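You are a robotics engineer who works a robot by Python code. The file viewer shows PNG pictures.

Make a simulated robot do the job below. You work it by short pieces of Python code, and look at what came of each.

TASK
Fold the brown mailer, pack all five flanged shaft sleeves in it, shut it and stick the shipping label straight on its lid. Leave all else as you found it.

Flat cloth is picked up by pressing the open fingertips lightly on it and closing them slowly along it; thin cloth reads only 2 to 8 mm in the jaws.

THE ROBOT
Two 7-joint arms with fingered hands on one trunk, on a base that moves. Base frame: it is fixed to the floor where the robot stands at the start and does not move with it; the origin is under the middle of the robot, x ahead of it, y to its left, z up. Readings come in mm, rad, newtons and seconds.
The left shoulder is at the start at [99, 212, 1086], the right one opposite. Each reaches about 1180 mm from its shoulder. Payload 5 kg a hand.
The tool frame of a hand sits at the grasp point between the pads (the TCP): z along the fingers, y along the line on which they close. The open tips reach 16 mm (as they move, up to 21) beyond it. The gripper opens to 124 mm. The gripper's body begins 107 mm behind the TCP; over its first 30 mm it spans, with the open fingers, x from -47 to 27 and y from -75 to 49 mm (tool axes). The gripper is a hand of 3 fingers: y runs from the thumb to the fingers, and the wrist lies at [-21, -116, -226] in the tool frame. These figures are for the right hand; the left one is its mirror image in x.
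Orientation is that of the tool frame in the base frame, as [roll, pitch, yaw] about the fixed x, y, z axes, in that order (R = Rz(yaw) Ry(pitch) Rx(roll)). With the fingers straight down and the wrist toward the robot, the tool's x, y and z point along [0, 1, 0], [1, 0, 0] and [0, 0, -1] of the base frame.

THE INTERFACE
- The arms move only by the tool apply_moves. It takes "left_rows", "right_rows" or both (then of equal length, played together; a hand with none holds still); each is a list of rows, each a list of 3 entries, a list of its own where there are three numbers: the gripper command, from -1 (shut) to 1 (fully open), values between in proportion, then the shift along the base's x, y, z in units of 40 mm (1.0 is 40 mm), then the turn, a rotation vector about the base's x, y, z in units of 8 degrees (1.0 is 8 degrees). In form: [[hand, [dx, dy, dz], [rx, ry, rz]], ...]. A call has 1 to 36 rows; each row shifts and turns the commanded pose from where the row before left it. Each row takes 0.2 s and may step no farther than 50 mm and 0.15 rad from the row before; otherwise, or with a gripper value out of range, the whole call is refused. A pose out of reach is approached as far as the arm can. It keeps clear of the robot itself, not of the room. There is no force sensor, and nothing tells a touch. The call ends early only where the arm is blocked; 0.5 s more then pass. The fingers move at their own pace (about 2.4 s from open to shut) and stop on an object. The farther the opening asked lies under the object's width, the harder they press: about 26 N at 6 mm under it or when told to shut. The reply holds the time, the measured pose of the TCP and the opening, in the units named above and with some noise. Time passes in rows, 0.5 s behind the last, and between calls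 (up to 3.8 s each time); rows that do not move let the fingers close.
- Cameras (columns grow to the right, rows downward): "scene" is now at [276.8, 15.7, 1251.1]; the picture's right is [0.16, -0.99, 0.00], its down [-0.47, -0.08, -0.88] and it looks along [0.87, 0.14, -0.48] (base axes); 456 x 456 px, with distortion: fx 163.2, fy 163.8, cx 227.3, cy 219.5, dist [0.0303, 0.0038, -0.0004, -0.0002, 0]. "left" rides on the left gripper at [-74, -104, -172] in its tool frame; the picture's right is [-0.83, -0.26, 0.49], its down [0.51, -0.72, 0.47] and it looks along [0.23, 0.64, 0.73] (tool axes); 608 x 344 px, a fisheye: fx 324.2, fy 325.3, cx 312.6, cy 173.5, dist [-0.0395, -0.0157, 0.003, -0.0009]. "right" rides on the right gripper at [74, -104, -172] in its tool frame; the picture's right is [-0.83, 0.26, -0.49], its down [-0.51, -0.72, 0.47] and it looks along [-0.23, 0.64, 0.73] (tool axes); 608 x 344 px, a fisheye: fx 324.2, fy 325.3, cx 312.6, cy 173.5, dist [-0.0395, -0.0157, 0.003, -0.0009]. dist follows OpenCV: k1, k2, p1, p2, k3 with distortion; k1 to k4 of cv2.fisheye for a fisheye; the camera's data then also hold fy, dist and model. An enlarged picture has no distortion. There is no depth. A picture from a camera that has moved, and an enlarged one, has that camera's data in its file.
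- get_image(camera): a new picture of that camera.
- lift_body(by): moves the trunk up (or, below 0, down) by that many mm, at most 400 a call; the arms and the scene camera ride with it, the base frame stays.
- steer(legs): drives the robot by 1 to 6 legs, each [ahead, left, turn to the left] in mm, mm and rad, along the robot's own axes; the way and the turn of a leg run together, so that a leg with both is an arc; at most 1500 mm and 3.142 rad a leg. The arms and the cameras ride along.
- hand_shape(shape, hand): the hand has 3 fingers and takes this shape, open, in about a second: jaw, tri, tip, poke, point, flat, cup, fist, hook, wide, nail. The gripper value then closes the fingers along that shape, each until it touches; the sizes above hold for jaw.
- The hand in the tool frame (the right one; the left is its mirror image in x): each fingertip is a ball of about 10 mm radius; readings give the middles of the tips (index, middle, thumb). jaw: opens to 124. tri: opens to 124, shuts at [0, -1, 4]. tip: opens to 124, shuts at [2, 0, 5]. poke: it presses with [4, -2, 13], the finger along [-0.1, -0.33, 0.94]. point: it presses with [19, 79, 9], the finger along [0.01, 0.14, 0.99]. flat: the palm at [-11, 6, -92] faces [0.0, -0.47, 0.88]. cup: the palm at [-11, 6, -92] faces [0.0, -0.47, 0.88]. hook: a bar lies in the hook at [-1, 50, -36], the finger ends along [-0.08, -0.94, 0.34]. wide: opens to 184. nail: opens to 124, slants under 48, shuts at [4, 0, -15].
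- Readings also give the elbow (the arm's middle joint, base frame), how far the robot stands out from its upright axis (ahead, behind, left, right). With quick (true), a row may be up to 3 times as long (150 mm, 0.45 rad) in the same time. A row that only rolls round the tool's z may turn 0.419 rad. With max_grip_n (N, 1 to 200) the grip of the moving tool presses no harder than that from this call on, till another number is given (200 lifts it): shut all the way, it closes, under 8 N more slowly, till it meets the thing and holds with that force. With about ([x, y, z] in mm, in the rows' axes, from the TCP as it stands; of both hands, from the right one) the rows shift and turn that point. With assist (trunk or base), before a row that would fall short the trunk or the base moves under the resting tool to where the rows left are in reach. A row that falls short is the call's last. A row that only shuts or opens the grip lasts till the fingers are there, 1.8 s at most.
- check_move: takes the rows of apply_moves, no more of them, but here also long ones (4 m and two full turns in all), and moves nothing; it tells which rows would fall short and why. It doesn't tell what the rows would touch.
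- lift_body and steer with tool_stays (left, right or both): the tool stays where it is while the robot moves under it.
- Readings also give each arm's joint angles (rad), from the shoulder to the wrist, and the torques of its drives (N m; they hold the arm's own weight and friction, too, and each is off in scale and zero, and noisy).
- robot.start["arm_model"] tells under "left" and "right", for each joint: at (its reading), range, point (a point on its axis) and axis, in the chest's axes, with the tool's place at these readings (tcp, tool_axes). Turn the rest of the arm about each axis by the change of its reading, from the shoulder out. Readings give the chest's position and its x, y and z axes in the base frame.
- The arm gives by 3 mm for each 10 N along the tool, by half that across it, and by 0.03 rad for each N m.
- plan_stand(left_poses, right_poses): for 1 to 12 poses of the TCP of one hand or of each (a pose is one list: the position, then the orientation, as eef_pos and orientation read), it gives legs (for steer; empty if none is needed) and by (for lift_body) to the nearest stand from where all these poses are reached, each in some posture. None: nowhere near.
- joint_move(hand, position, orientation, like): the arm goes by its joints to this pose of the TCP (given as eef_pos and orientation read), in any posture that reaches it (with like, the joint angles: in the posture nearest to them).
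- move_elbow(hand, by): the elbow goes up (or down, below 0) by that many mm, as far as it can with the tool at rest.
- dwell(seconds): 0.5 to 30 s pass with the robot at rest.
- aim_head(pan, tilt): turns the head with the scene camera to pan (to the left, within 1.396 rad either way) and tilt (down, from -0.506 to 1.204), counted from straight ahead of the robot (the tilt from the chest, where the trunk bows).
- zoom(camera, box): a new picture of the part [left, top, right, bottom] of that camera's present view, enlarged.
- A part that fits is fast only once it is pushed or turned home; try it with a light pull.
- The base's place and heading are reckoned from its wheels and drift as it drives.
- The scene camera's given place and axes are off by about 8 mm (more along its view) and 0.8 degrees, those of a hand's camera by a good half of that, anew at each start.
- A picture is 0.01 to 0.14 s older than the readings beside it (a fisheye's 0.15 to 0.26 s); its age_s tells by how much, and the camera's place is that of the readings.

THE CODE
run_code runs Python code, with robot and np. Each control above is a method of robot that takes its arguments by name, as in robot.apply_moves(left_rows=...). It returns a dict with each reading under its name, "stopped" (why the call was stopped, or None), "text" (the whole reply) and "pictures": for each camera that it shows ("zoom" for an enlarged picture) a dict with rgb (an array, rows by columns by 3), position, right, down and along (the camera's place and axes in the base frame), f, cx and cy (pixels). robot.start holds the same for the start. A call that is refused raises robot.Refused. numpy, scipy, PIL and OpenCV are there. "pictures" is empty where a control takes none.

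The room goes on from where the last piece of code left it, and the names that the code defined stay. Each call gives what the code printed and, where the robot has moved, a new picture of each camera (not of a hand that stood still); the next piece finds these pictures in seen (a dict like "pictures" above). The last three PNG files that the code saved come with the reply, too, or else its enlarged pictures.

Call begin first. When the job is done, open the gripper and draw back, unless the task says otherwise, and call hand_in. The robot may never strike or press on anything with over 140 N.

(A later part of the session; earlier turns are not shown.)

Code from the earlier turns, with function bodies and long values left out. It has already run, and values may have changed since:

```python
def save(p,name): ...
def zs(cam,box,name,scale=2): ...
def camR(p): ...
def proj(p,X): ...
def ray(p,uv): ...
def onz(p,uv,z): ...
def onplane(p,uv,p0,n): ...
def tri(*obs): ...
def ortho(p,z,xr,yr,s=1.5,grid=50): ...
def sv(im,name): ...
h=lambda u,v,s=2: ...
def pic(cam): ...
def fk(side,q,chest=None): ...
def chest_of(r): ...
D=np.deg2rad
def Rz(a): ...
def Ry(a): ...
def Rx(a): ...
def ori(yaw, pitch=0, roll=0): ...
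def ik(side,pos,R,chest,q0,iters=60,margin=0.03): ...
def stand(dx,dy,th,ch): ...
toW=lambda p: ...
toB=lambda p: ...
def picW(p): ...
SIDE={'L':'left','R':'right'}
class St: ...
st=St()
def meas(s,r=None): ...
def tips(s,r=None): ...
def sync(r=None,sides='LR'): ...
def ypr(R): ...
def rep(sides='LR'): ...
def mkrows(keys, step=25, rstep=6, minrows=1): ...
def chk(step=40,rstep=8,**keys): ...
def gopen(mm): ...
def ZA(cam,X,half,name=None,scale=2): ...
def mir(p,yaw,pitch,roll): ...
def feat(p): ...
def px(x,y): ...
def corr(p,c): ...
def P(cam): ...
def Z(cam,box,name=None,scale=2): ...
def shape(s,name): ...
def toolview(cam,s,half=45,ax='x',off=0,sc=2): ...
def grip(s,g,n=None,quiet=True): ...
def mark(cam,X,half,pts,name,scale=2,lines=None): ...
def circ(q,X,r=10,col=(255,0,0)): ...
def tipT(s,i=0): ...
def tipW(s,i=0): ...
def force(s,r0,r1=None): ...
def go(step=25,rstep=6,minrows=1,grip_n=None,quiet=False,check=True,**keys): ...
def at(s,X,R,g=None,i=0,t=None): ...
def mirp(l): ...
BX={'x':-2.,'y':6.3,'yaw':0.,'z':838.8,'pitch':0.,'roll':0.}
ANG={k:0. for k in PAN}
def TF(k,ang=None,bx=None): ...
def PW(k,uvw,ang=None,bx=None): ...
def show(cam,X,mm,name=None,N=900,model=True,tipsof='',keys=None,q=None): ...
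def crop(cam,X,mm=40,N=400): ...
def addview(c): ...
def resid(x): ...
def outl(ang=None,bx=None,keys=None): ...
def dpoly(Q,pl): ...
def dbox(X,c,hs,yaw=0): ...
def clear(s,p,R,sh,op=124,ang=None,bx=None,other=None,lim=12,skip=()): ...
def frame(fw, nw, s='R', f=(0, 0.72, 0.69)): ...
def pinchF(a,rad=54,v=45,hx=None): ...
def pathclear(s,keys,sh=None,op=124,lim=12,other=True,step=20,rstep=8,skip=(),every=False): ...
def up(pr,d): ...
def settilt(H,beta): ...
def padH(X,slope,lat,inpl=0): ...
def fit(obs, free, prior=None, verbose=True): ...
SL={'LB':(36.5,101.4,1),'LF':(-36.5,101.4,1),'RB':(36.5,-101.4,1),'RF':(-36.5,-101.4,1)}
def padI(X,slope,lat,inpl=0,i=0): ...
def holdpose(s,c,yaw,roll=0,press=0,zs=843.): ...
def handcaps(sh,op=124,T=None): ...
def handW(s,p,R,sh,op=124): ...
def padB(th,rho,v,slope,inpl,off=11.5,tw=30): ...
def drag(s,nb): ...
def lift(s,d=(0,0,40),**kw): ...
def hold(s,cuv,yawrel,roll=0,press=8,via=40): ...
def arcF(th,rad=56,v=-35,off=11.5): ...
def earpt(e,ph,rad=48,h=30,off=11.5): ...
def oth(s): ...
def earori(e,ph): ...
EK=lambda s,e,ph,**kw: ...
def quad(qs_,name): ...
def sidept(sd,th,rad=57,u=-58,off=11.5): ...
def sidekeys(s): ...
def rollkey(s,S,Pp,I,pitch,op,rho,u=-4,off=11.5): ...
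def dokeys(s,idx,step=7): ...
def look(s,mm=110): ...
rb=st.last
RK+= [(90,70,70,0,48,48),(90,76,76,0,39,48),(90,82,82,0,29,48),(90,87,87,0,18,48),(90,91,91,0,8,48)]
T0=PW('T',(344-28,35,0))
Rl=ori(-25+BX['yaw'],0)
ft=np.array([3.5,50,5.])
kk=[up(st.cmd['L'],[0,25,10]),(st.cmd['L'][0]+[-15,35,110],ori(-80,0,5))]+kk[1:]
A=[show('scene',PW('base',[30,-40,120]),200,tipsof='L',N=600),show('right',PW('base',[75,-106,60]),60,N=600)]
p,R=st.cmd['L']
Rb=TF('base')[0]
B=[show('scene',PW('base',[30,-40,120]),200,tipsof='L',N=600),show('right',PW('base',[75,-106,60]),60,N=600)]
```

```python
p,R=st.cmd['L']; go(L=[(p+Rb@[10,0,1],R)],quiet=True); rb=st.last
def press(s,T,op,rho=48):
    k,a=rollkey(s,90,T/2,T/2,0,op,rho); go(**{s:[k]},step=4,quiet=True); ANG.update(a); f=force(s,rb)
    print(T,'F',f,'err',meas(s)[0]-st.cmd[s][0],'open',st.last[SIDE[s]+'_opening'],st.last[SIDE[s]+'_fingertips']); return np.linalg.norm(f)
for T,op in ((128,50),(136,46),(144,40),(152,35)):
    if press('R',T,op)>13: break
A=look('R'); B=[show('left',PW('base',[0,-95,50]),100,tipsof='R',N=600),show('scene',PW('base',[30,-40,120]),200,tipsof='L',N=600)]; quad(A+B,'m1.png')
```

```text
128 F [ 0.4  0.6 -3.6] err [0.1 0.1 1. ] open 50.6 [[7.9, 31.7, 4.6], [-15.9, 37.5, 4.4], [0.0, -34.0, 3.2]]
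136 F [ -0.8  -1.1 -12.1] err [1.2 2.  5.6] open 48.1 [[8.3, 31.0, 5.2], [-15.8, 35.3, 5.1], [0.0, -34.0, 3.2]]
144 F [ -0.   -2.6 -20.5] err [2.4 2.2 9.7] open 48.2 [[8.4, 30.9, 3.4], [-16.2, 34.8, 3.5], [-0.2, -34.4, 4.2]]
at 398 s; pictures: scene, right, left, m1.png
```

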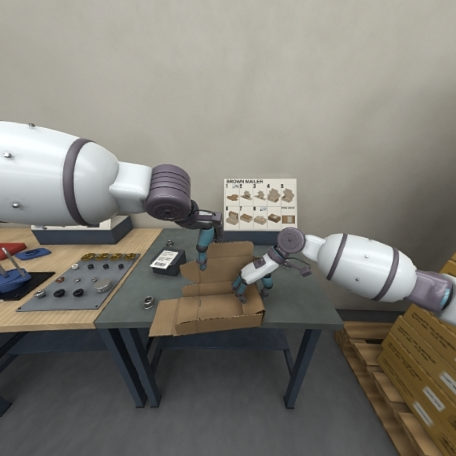

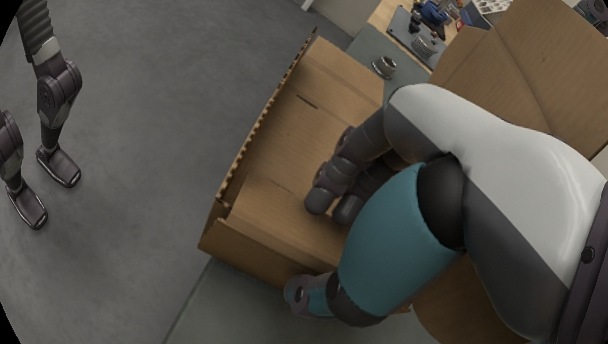

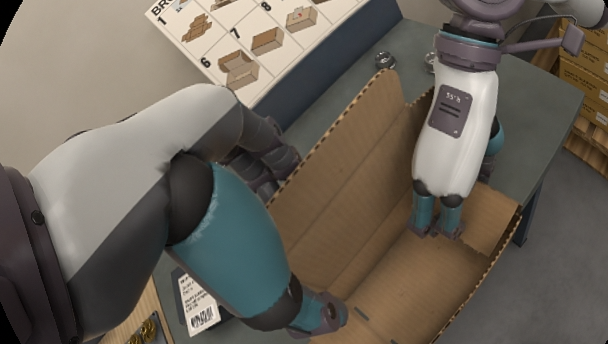

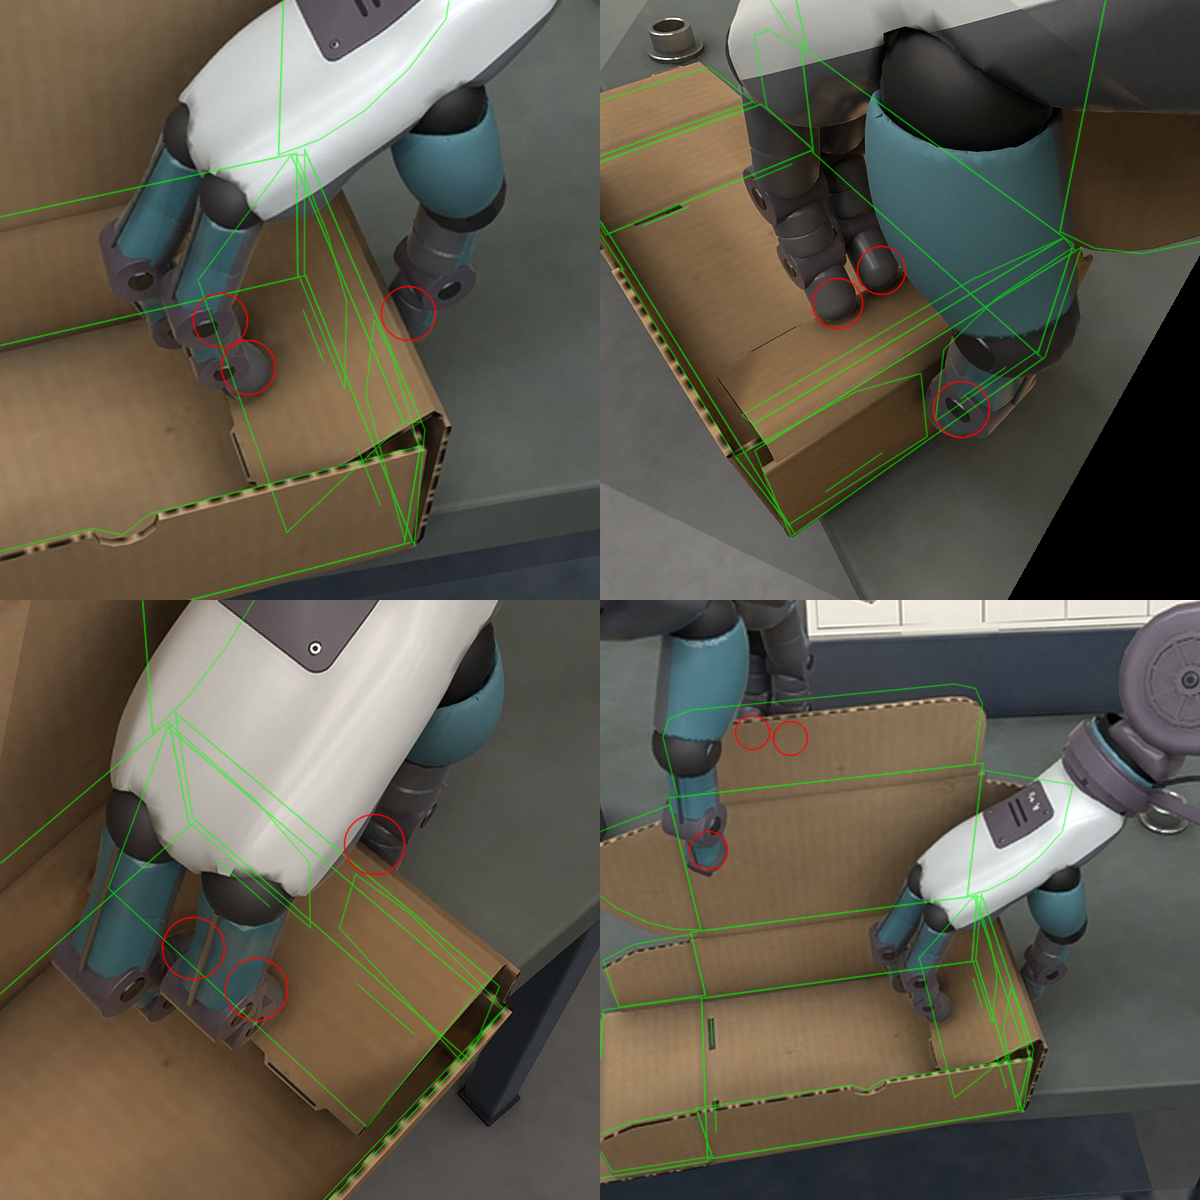

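```python
def rk2(s,T,thumbd=-11.5,pitch=15,rho=48,u=-4):
    # fingers on the inner flap at total bend T, thumb at distance thumbd from the side crease
    sg=1 if s=='L' else -1; a=dict(ANG,**{'S'+s:90,'P'+s:T/2,'I'+s:T/2}); X=PW('I'+s,(u,sg*(188.7+rho),-11.5),a); Rb,tb=TF('base')
    d=108.1-sg*(Rb.T@(X-tb))[1]; op=(d-thumbd)/np.cos(D(pitch))-21
    k,a=rollkey(s,90,T/2,T/2,pitch,op,rho,u); return k,a,op
def press2(s,T,**kw):
    k,a,op=rk2(s,T,**kw); go(**{s:[k]},step=4,rstep=3,quiet=True); ANG.update(a); f=force(s,rb); Rb,tb=TF('base')
    print(T,'op %.0f'%op,'F',f,'err',meas(s)[0]-st.cmd[s][0],'open',st.last[SIDE[s]+'_opening'],'tips(box)',((tips(s)-tb)@Rb)[:,1:].round(1).tolist()); return np.linalg.norm(f)
go(R=[rollkey('R',90,58,58,0,66,48)[0]],quiet=True)
go(R=[rk2('R',100,thumbd=-24)[0]],step=5,rstep=3,quiet=True); rb=st.last
press2('R',100,thumbd=-11)
A=look('R'); B=[show('left',PW('base',[0,-95,50]),100,tipsof='R',N=600),show('scene',PW('base',[-66,-100,70]),40,N=600,model=False)]; quad(A+B,'m1.png')
```

```text
100 op 47 F [ 0.4 -1.5  2.3] err [0.4 1.2 0.5] open 47.7 tips(box) [[-52.9, 82.0], [-53.3, 81.5], [-118.3, 66.0]]
at 402 s; pictures: scene, right, m1.png
```

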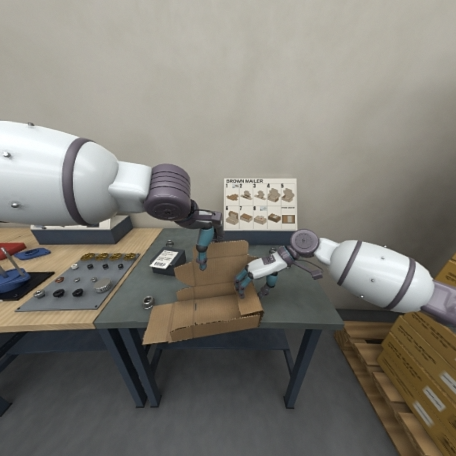

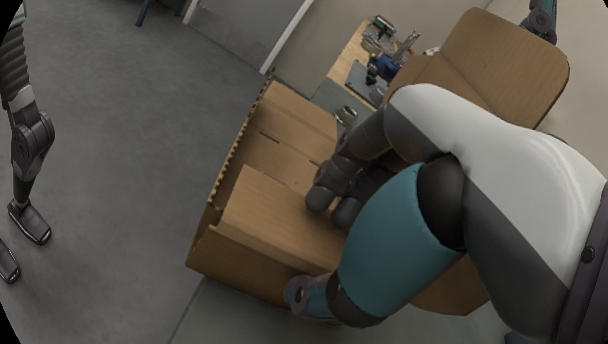

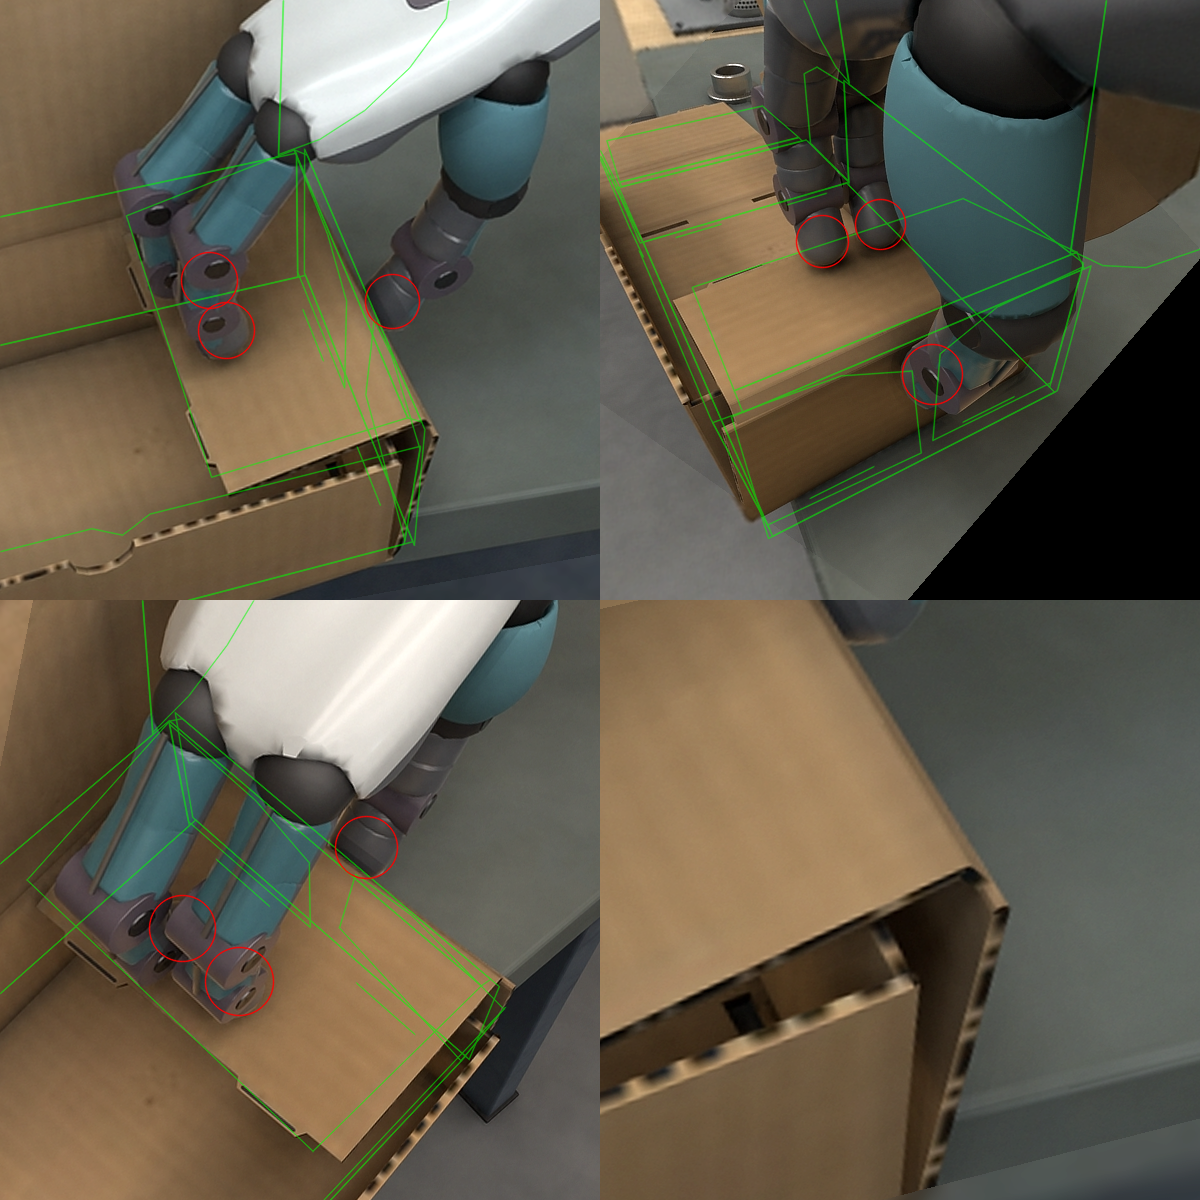

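```python
p,R=st.cmd['L']; go(L=[(p+Rb@[35,0,2],R),(p+Rb@[65,0,5],R),(p+Rb@[65,0,65],R)],step=10,quiet=True)
go(L=[([-90,120,1080],ori(-50,0,5),gopen(40))],quiet=True)
ANG.update(B=82,lid=-1,T=0)
q1=show('scene',[-60,20,880],280,'m1.png',tipsof='R',N=1000); q2=show('left',[-70,0,860],170,'m2.png',tipsof='R',N=900)
```

```text
at 407 s; pictures: scene, left, m1.png, m2.png
```

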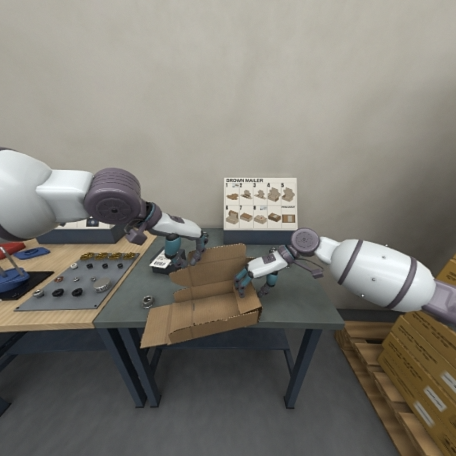

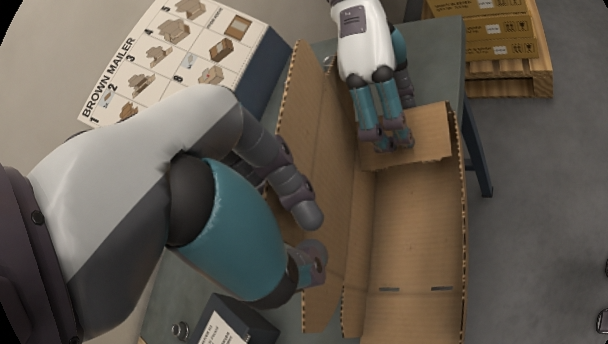

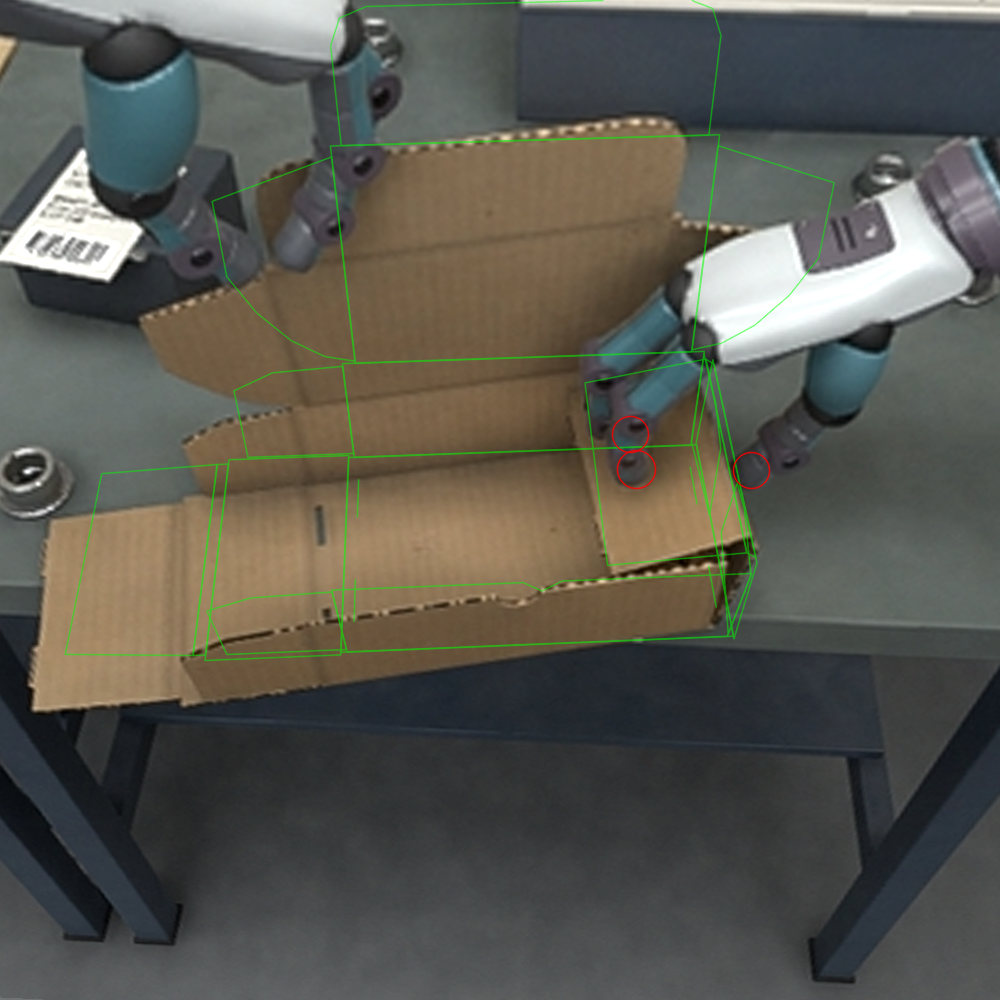

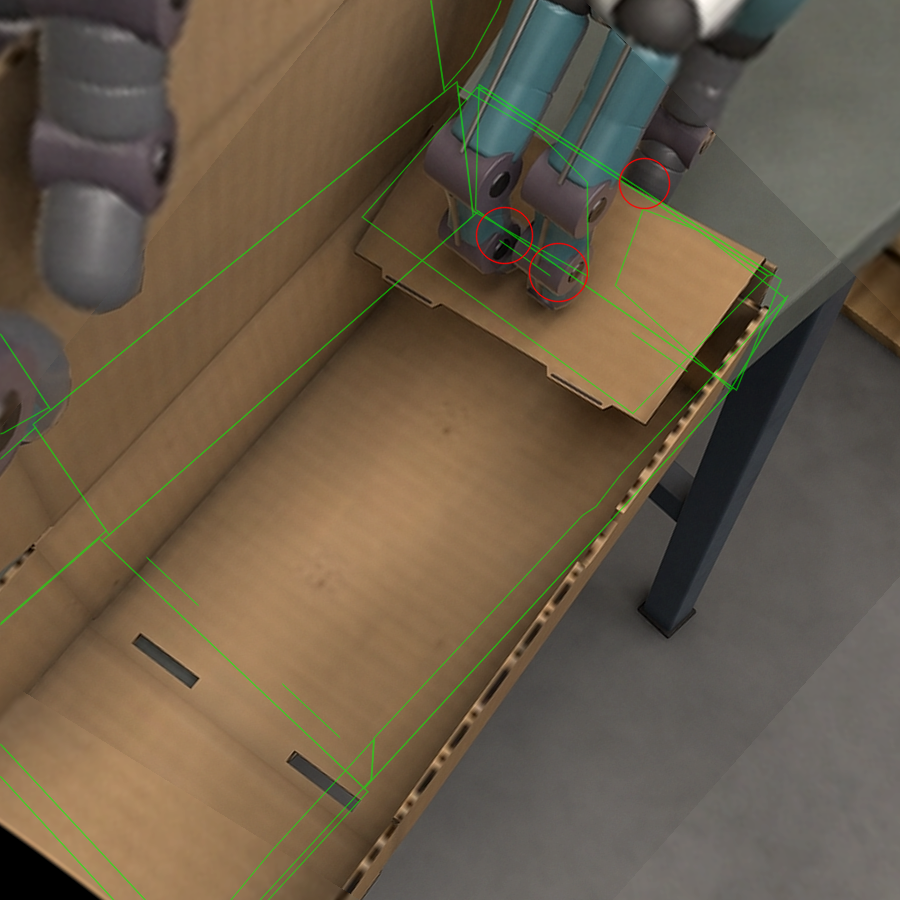

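```python
fit([(q1,'base',SL['LB'],(320,525)),(q2,'base',SL['LB'],(166,660)),(q2,'base',SL['LF'],(323,780)),(q1,'IL',(-63.4,258.5),(33,710)),(q1,'IL',(63.4,258.5),(51,522)),(q1,'SR',(-70.8,-108.1),(716,628)),(q1,'F',(-142,-104.7),(722,567)),(q2,'F',(-142,-104.7),(766,310)),(q1,'eFL',(-124.8,169.6),(183,659)),
(q1,'eBL',(124.8,169.6),(183,441)),(q1,'B',(142,104.7),(290,409)),(q1,'DL',(247.7,160.7),(141,318)),(q1,'lid',(276,-97.3),(681,216)),(q1,'IR',(-63.4,-258.5),(613,574)),(q2,'IR',(-63.4,-258.5),(646,423)),(q2,'IR',(63.4,-258.5),(355,252)),(q1,'SR',(-70.8,-181.9),(757,552)),(q1,'T',(344,-74),(660,119))],['x','y','z','yaw','pitch','roll','F','B','lid','T','SR','PR','IR'])
show('scene',0,0,'m1.png',q=q1); print(clear(*oth('R'),lim=10))
```

```text
{'x': -71.5, 'y': 20.6, 'z': 844.5, 'yaw': 11.4, 'pitch': 0.3, 'roll': -1.1, 'F': 83.5, 'B': 93.5, 'lid': 10.1, 'T': 0.2, 'SR': 79.2, 'PR': 53.1, 'IR': 65.8} res [0.5 2.  1.5 2.6 1.8 2.6 2.5 1.  2.7 0.9 1.4 1.2 2.3 1.5 0.9 1.3 0.3 1.4]
IR/mi2:1 DR/palm:4 lid/palm:6 SR/th2:7 PR/th2:9
at 407 s; pictures: m1.png
```

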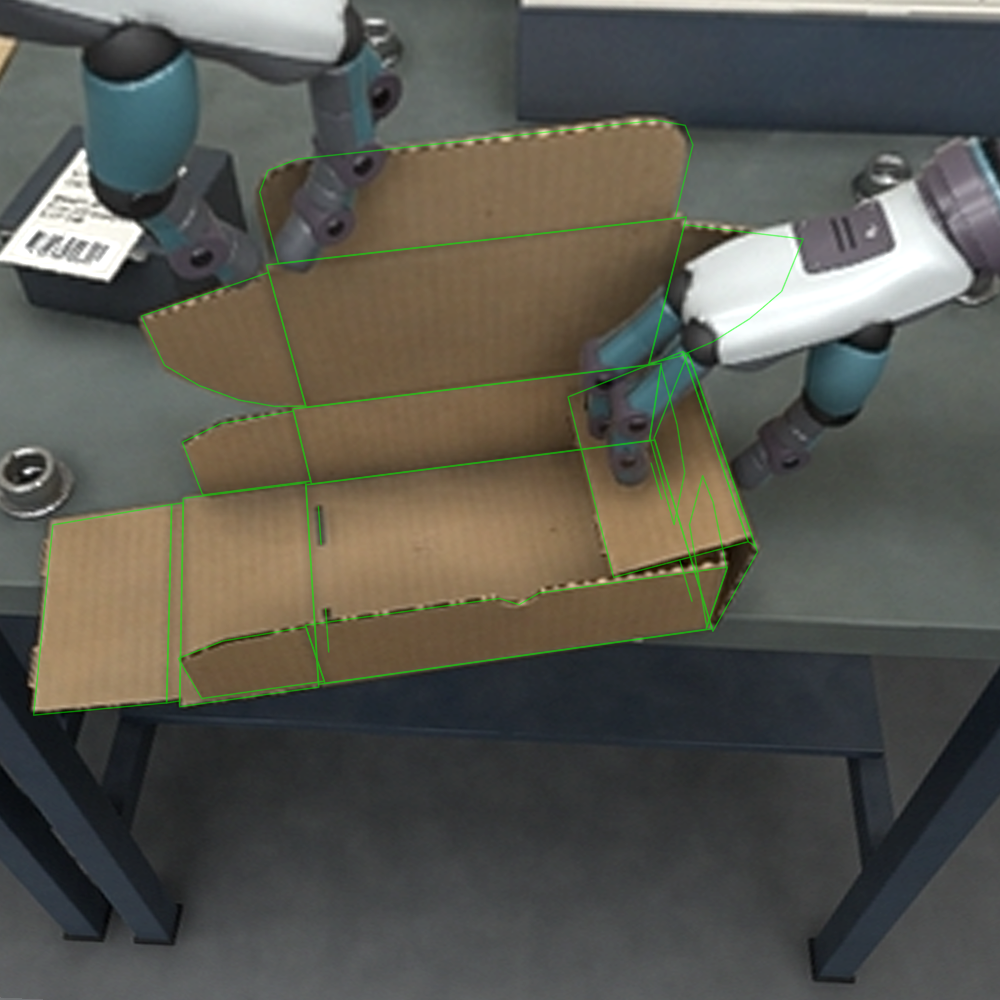

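```python
BX.update(z=843.,pitch=0,roll=0)
def pinchFw(a,v=48,rad=48,bx=None): return PW('F',(-69.1-rad,v,0),dict(ANG,F=a),bx),ori((bx or BX)['yaw'],90-a)
pk=pinchFw(ANG['F']); k=[([-130,100,1020],ori(-20,5),gopen(42)),up(pk,[-7,0,65]),pk]; pathclear('L',k,lim=25)
go(L=k,quiet=True); grip('L',-1,n=20,quiet=False)
BX['z']=841.7
go(L=[pinchFw(88),pinchFw(92)],step=3,rstep=2); ANG['F']=92
q1=show('scene',[-60,-40,880],200,'m1.png',tipsof='R',N=900); q2=show('left',PW('base',[-20,-85,50]),120,'m2.png',tipsof='R',N=800); q3=show('right',PW('base',[-20,-85,50]),120,'m3.png',tipsof='R',N=800)
```

```text
L 13 rows; close: T/mi1:-12@1 lid/mi1:5@2 DL/mi2:15@1 F/ix2:19@11
NOTE ['stopped in row 15 (left hand): the arm was blocked; the commanded pose is now the measured one']
STOPPED stopped in row 15 (left hand): the arm was blocked; the commanded pose is now the measured one
L jaw p [-153.3   50.2  957.3] ypr [10.5 12.5 -0.6] err [ 0.7 -2.8 66.6] rerr [ 0.6 -6.  -0.9] open 49.8 elb [-233.   455.  1288.8]
   q [2.22, 0.59, -1.98, 2.45, 0.66, -1.7, 2.12] tau [32.9, -0.36, 9.0, 1.76, -0.42, -0.21, 0.14]
Traceback (most recent call last):
  File "code74", line 5, in <module>
    go(L=k,quiet=True); grip('L',-1,n=20,quiet=False)
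    ~~^^^^^^^^^^^^^^^^
  File "code22", line 18, in go
    print('STOPPED',r['stopped']); rep(''.join(rows)); sync(sides=''.join(rows)); raise RuntimeError('stopped')
                                                                                  ^^^^^^^^^^^^^^^^^^^^^^^^^^^^^
RuntimeError: stopped
at 411 s; pictures: scene, left
```

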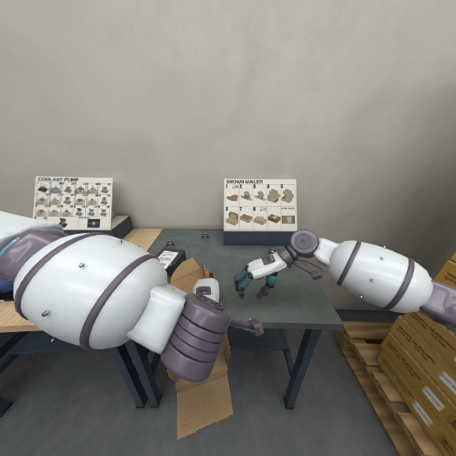

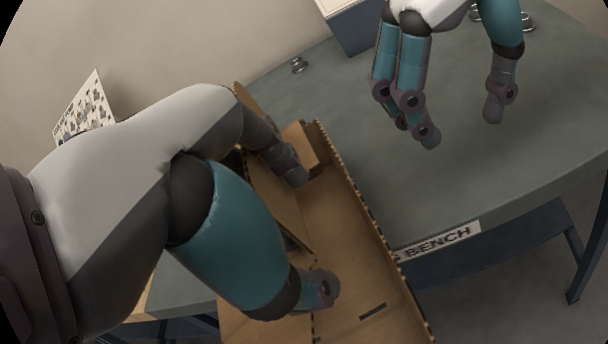

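```python
print(tips('L'),tips('R'))
q1=show('scene',[-120,80,860],300,'m1.png',tipsof='L',N=1000,model=False); q2=show('left',[-110,50,860],200,'m2.png',tipsof='L',N=900,model=False); q3=show('right',[-130,80,880],260,'m3.png',tipsof='L',N=1000,model=False)
```

```text
[[ -95.9   53.6  965. ]
 [-149.    65.4  960.5]
 [-184.1   43.6  945.9]] [[ -69.5  -50.9  921.7]
 [ -45.3  -48.4  921.6]
 [ -55.3 -114.4  904.5]]
at 411 s; pictures: m1.png, m2.png, m3.png
```

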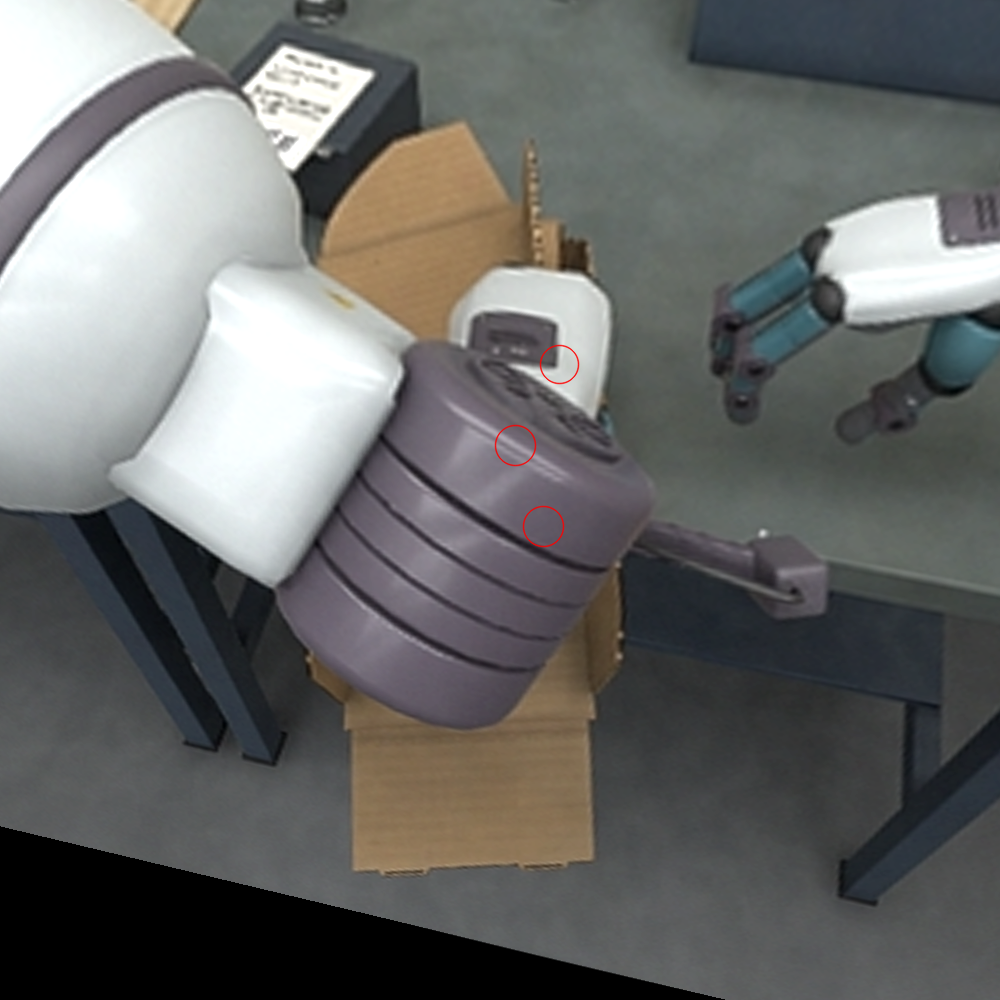

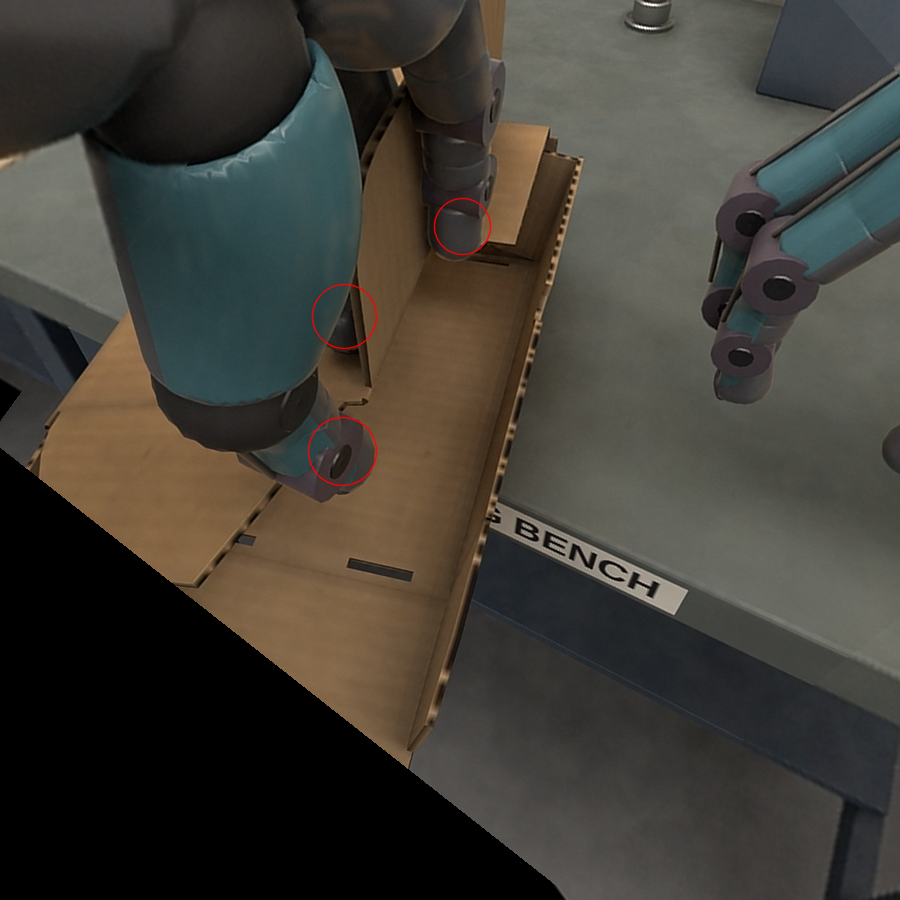

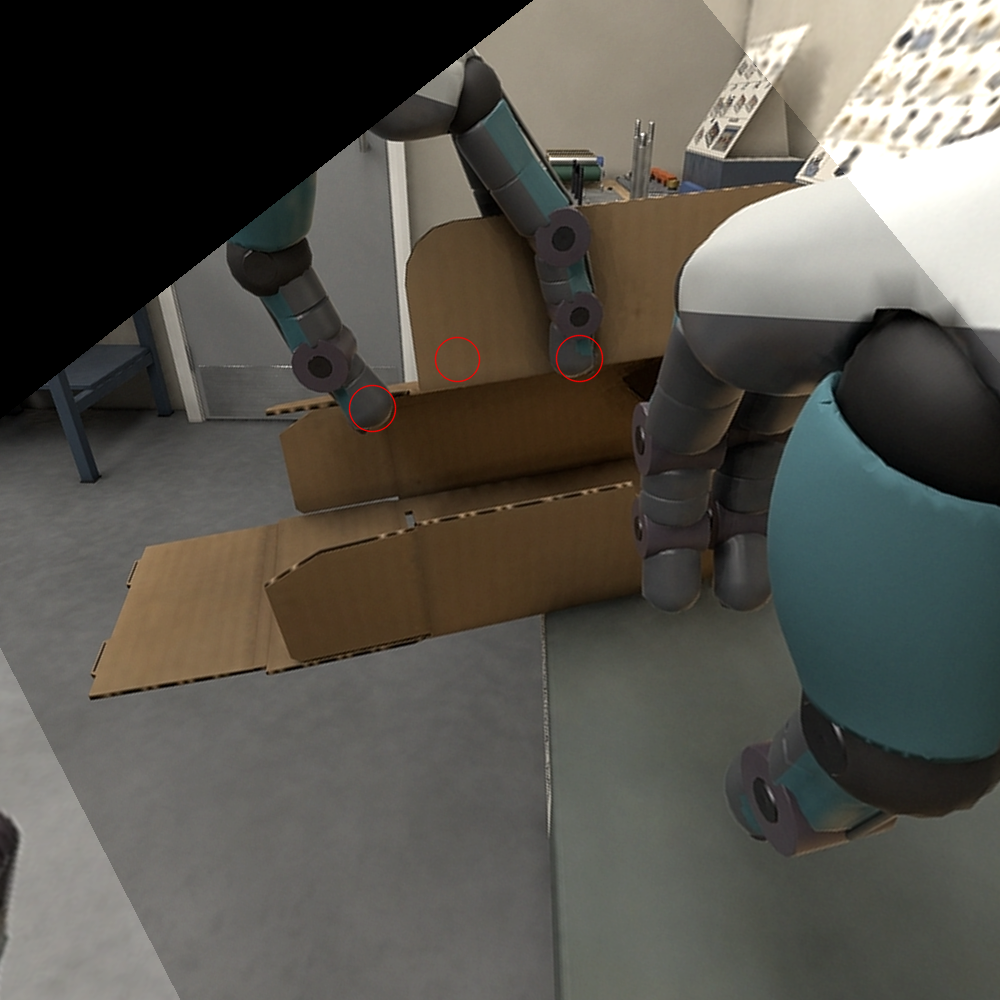

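```python
BX.update(x=-90,y=90,yaw=85,z=845,pitch=0,roll=0); ANG.update(F=88,B=92,lid=60,T=-60,SR=80,PR=55,IR=55)
fit([(q2,'base',SL['LF'],(380,569)),(q2,'F',(-142,-104.7),(581,158)),(q3,'IL',(-63.4,258.5),(91,697)),(q3,'IL',(63.4,258.5),(146,546)),(q3,'SL',(-70.8,181.9),(268,673)),(q3,'eFL',(-124.8,169.6),(266,585)),(q3,'eBL',(124.8,169.6),(280,433)),(q3,'base',(-69.1,108.1),(430,637)),
(q1,'IL',(-63.4,258.5),(594,861)),(q1,'IL',(63.4,258.5),(354,870)),(q1,'SL',(-70.8,181.9),(595,717)),(q1,'SL',(70.8,181.9),(345,728)),(q1,'DR',(247.7,-160.7),(466,123)),(q3,'DL',(247.7,160.7),(266,411)),(q2,'DL',(247.7,160.7),(194,586)),(q2,'lid',(276,97.3),(343,406)),(q3,'T',(326,92),(407,265)),(q2,'IR',(-63.4,-258.5),(514,244)),(q2,'SR',(-70.8,-181.9),(556,138))],['x','y','z','yaw','pitch','roll','F','B','lid','T','SL','SR','PR','IR'])
print(PW('base',[(-69,108),(-69,-108),(69,108),(69,-108)])); print(st.last['left_fingertips'])
show('left',0,0,'m2.png',q=q2); show('right',0,0,'m3.png',q=q3); print(clear(*oth('L'),lim=15))
```

```text
{'x': -76.6, 'y': 115.8, 'z': 845.3, 'yaw': 105.4, 'pitch': 0.2, 'roll': -4.9, 'F': 78.9, 'B': 76.8, 'lid': 82.9, 'T': -63.0, 'SL': 2.8, 'SR': 90.5, 'PR': 31.2, 'IR': 69.2} res [1.7 5.1 0.7 1.1 1.3 3.3 1.2 1.8 0.8 1.6 1.2 2.2 6.5 1.5 3.1 5.2 1.8 0.7 0.6]
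[[-162.    20.6  836.3]
 [  45.5   78.   854.6]
 [-198.7  153.6  835.9]
 [   8.7  211.   854.3]]
[[-7.2, 57.4, 4.9], [14.1, 7.6, -1.7], [-0.8, -33.2, 4.3]]
T/ix0:-8 lid/mi2:-4 DL/th2:0
at 411 s; pictures: m2.png, m3.png
```

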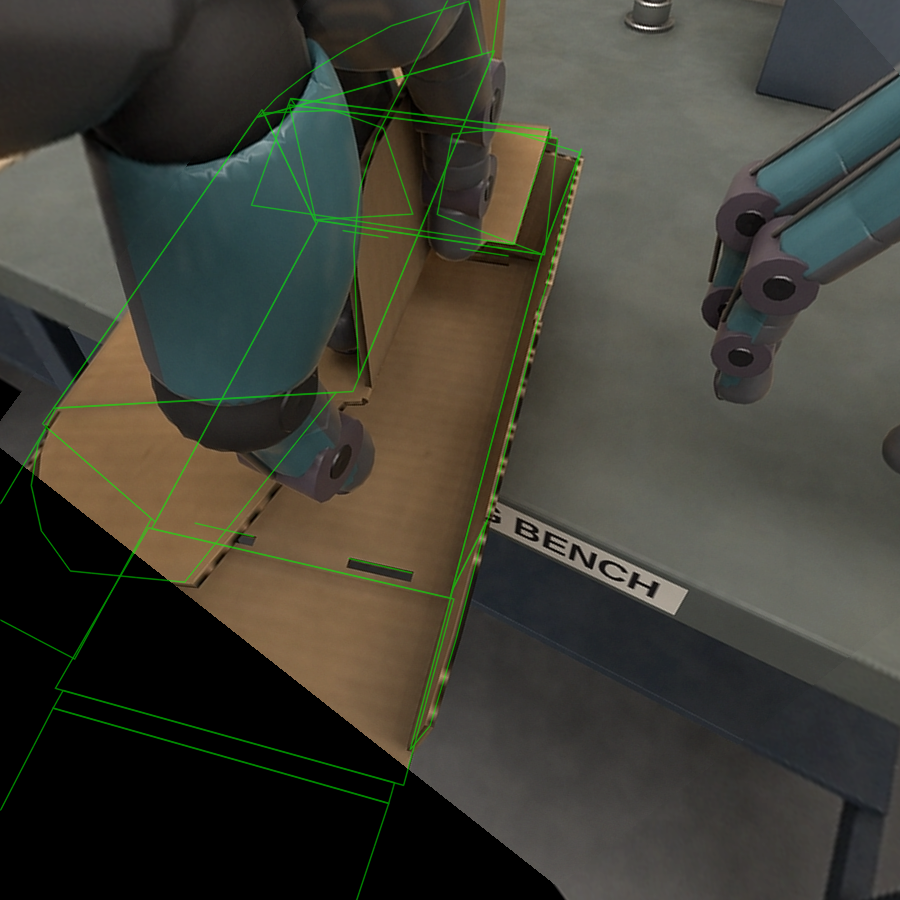

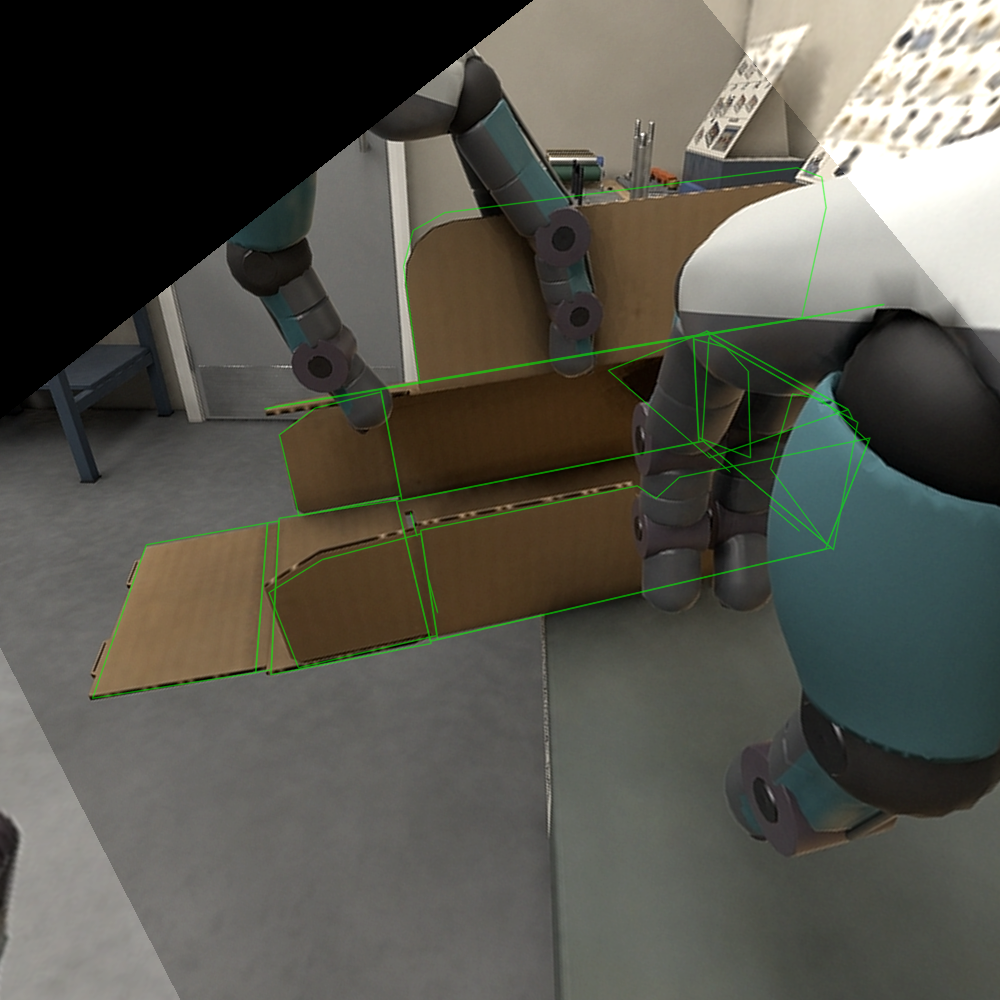

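```python
def pinchF2(v,rad,pitch):
    Rb,tb=TF('base'); R=Rb@ori(0,pitch); return PW('F',(-69.1-rad,v,0))-R@[0,0,4.],R
for v in (-15,-5,5):
    for pi in (20,30):
        p,R=pinchF2(v,52,pi); print(v,pi,p,clear('R',p,R,'jaw',36,other=oth('L'),lim=22),'||',clear('R',p-R[:,2]*45,R,'jaw',36,other=oth('L'),lim=22))
```

```text
-15 20 [-45.3  41.1 901.3] T/mi0:-12 lid/mi0:-11 IR/mi2:-7 other:ix1/ix0:9 F/ix2:16 || T/mi0:-7 lid/mi1:5 other:ix1/ix1:9
-15 30 [-45.1  40.5 901. ] IR/mi2:-7 T/mi0:-6 lid/mi1:-5 other:ix2/ix0:12 F/ix2:15 || T/mi0:12 other:ix1/ix1:16 lid/mi1:18 F/mi2:21
-5 20 [-54.9  38.4 900.5] T/mi0:-12 lid/mi0:-11 other:ix1/ix0:-1 IR/mi2:3 F/ix2:16 || T/mi0:-7 other:ix1/ix1:0 lid/mi1:5
-5 30 [-54.7  37.8 900.2] T/mi0:-6 lid/mi1:-5 other:ix2/ix0:3 IR/mi2:3 F/ix2:15 || other:ix2/ix1:9 T/mi0:12 lid/mi1:18 F/mi2:21
5 20 [-64.5  35.8 899.6] T/mi0:-12 lid/mi0:-11 other:ix1/ix0:-10 IR/mi2:13 F/ix2:16 || other:ix1/ix1:-8 T/mi0:-7 lid/mi1:5
5 30 [-64.3  35.2 899.3] T/mi0:-6 other:ix2/ix0:-6 lid/mi1:-5 IR/mi2:13 F/ix2:15 || other:ix2/ix1:3 T/mi0:12 lid/mi1:18 F/mi2:21
at 411 s; pictures: none, as the robot has not moved
```

```python
p,R=st.cmd['L']
go(L=[(p+[30,-3,3],R)],step=4); print(st.last['left_fingertips'])
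BX['x']+=30; BX['y']-=3
q3=show('right',[-110,80,880],260,'m3.png',tipsof='L',N=900)
```

```text
L jaw p [-125.    46.4  959.8] ypr [10.7 11.8 -0.6] err [-1.7 -0.8 -0.5] rerr [-0.1  0.7  0.3] open 37.5 elb [-236.5  460.7 1294.5]
   q [2.23, 0.59, -1.96, 2.38, 0.69, -1.63, 2.06] tau [34.08, -0.27, 7.83, 2.06, 0.65, -0.16, 0.19]
[[-8.4, 34.3, 5.4], [16.3, 23.1, 2.7], [-1.1, -27.2, 3.2]]
at 415 s; pictures: scene, left, m3.png
```

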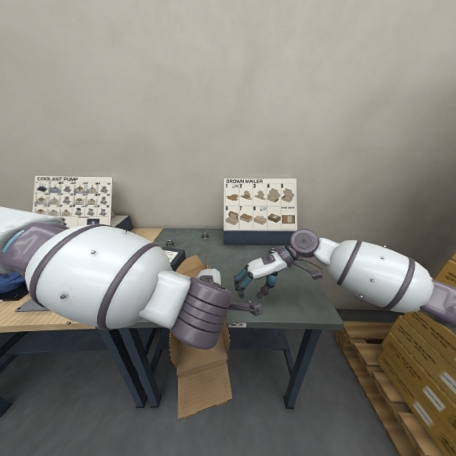

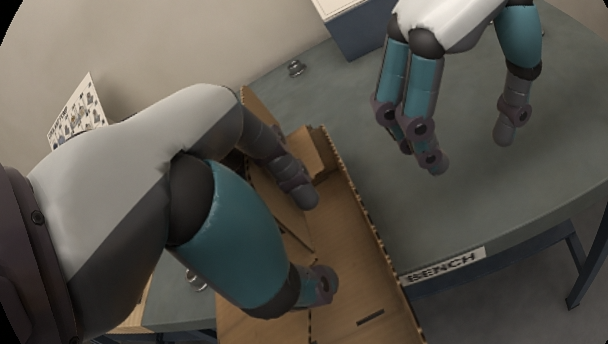

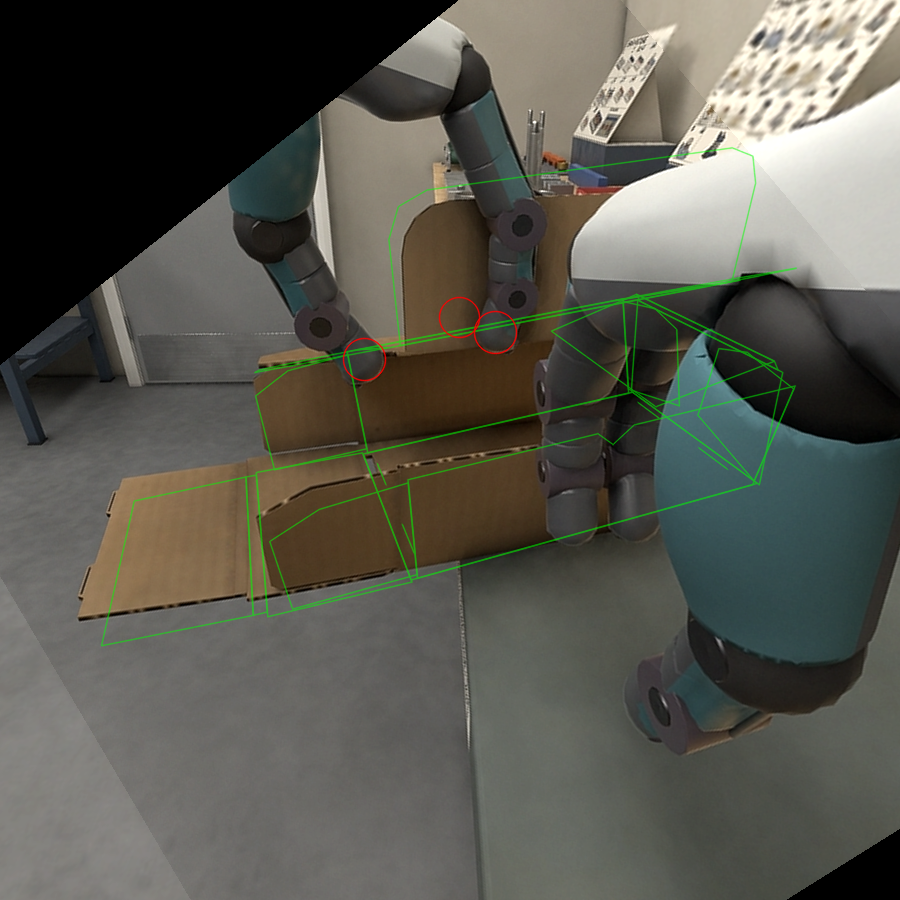

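```python
p,R=st.cmd['L']
go(L=[(p+[50,-8,0],R)],step=4); print(st.last['left_fingertips'])
go(R=[([-110,-200,960],ori(80,20))],quiet=True)
BX.update(x=BX['x']+42,y=BX['y']-8,z=841.7,roll=0,pitch=0)
q1=show('scene',[-50,80,860],300,'m1.png',tipsof='L',N=900); q2=show('left',[-30,50,860],200,'m2.png',tipsof='L',N=800); q3=show('right',[-50,80,880],260,'m3.png',tipsof='L',N=900)
```

```text
L jaw p [-74.   39.6 955.3] ypr [10.9 11.2 -0.6] err [-0.7  0.4 -5. ] rerr [-0.2  1.3  0.4] open 43.6 elb [-232.9  453.5 1294.2]
   q [2.23, 0.58, -1.96, 2.26, 0.7, -1.55, 1.99] tau [37.95, -1.34, 13.44, 1.05, -1.35, -0.03, 0.32]
[[-8.2, 32.9, 3.9], [16.2, 29.4, 4.0], [-1.8, -29.9, 3.0]]
at 422 s; pictures: scene, right, left, m1.png, m2.png, m3.png
```

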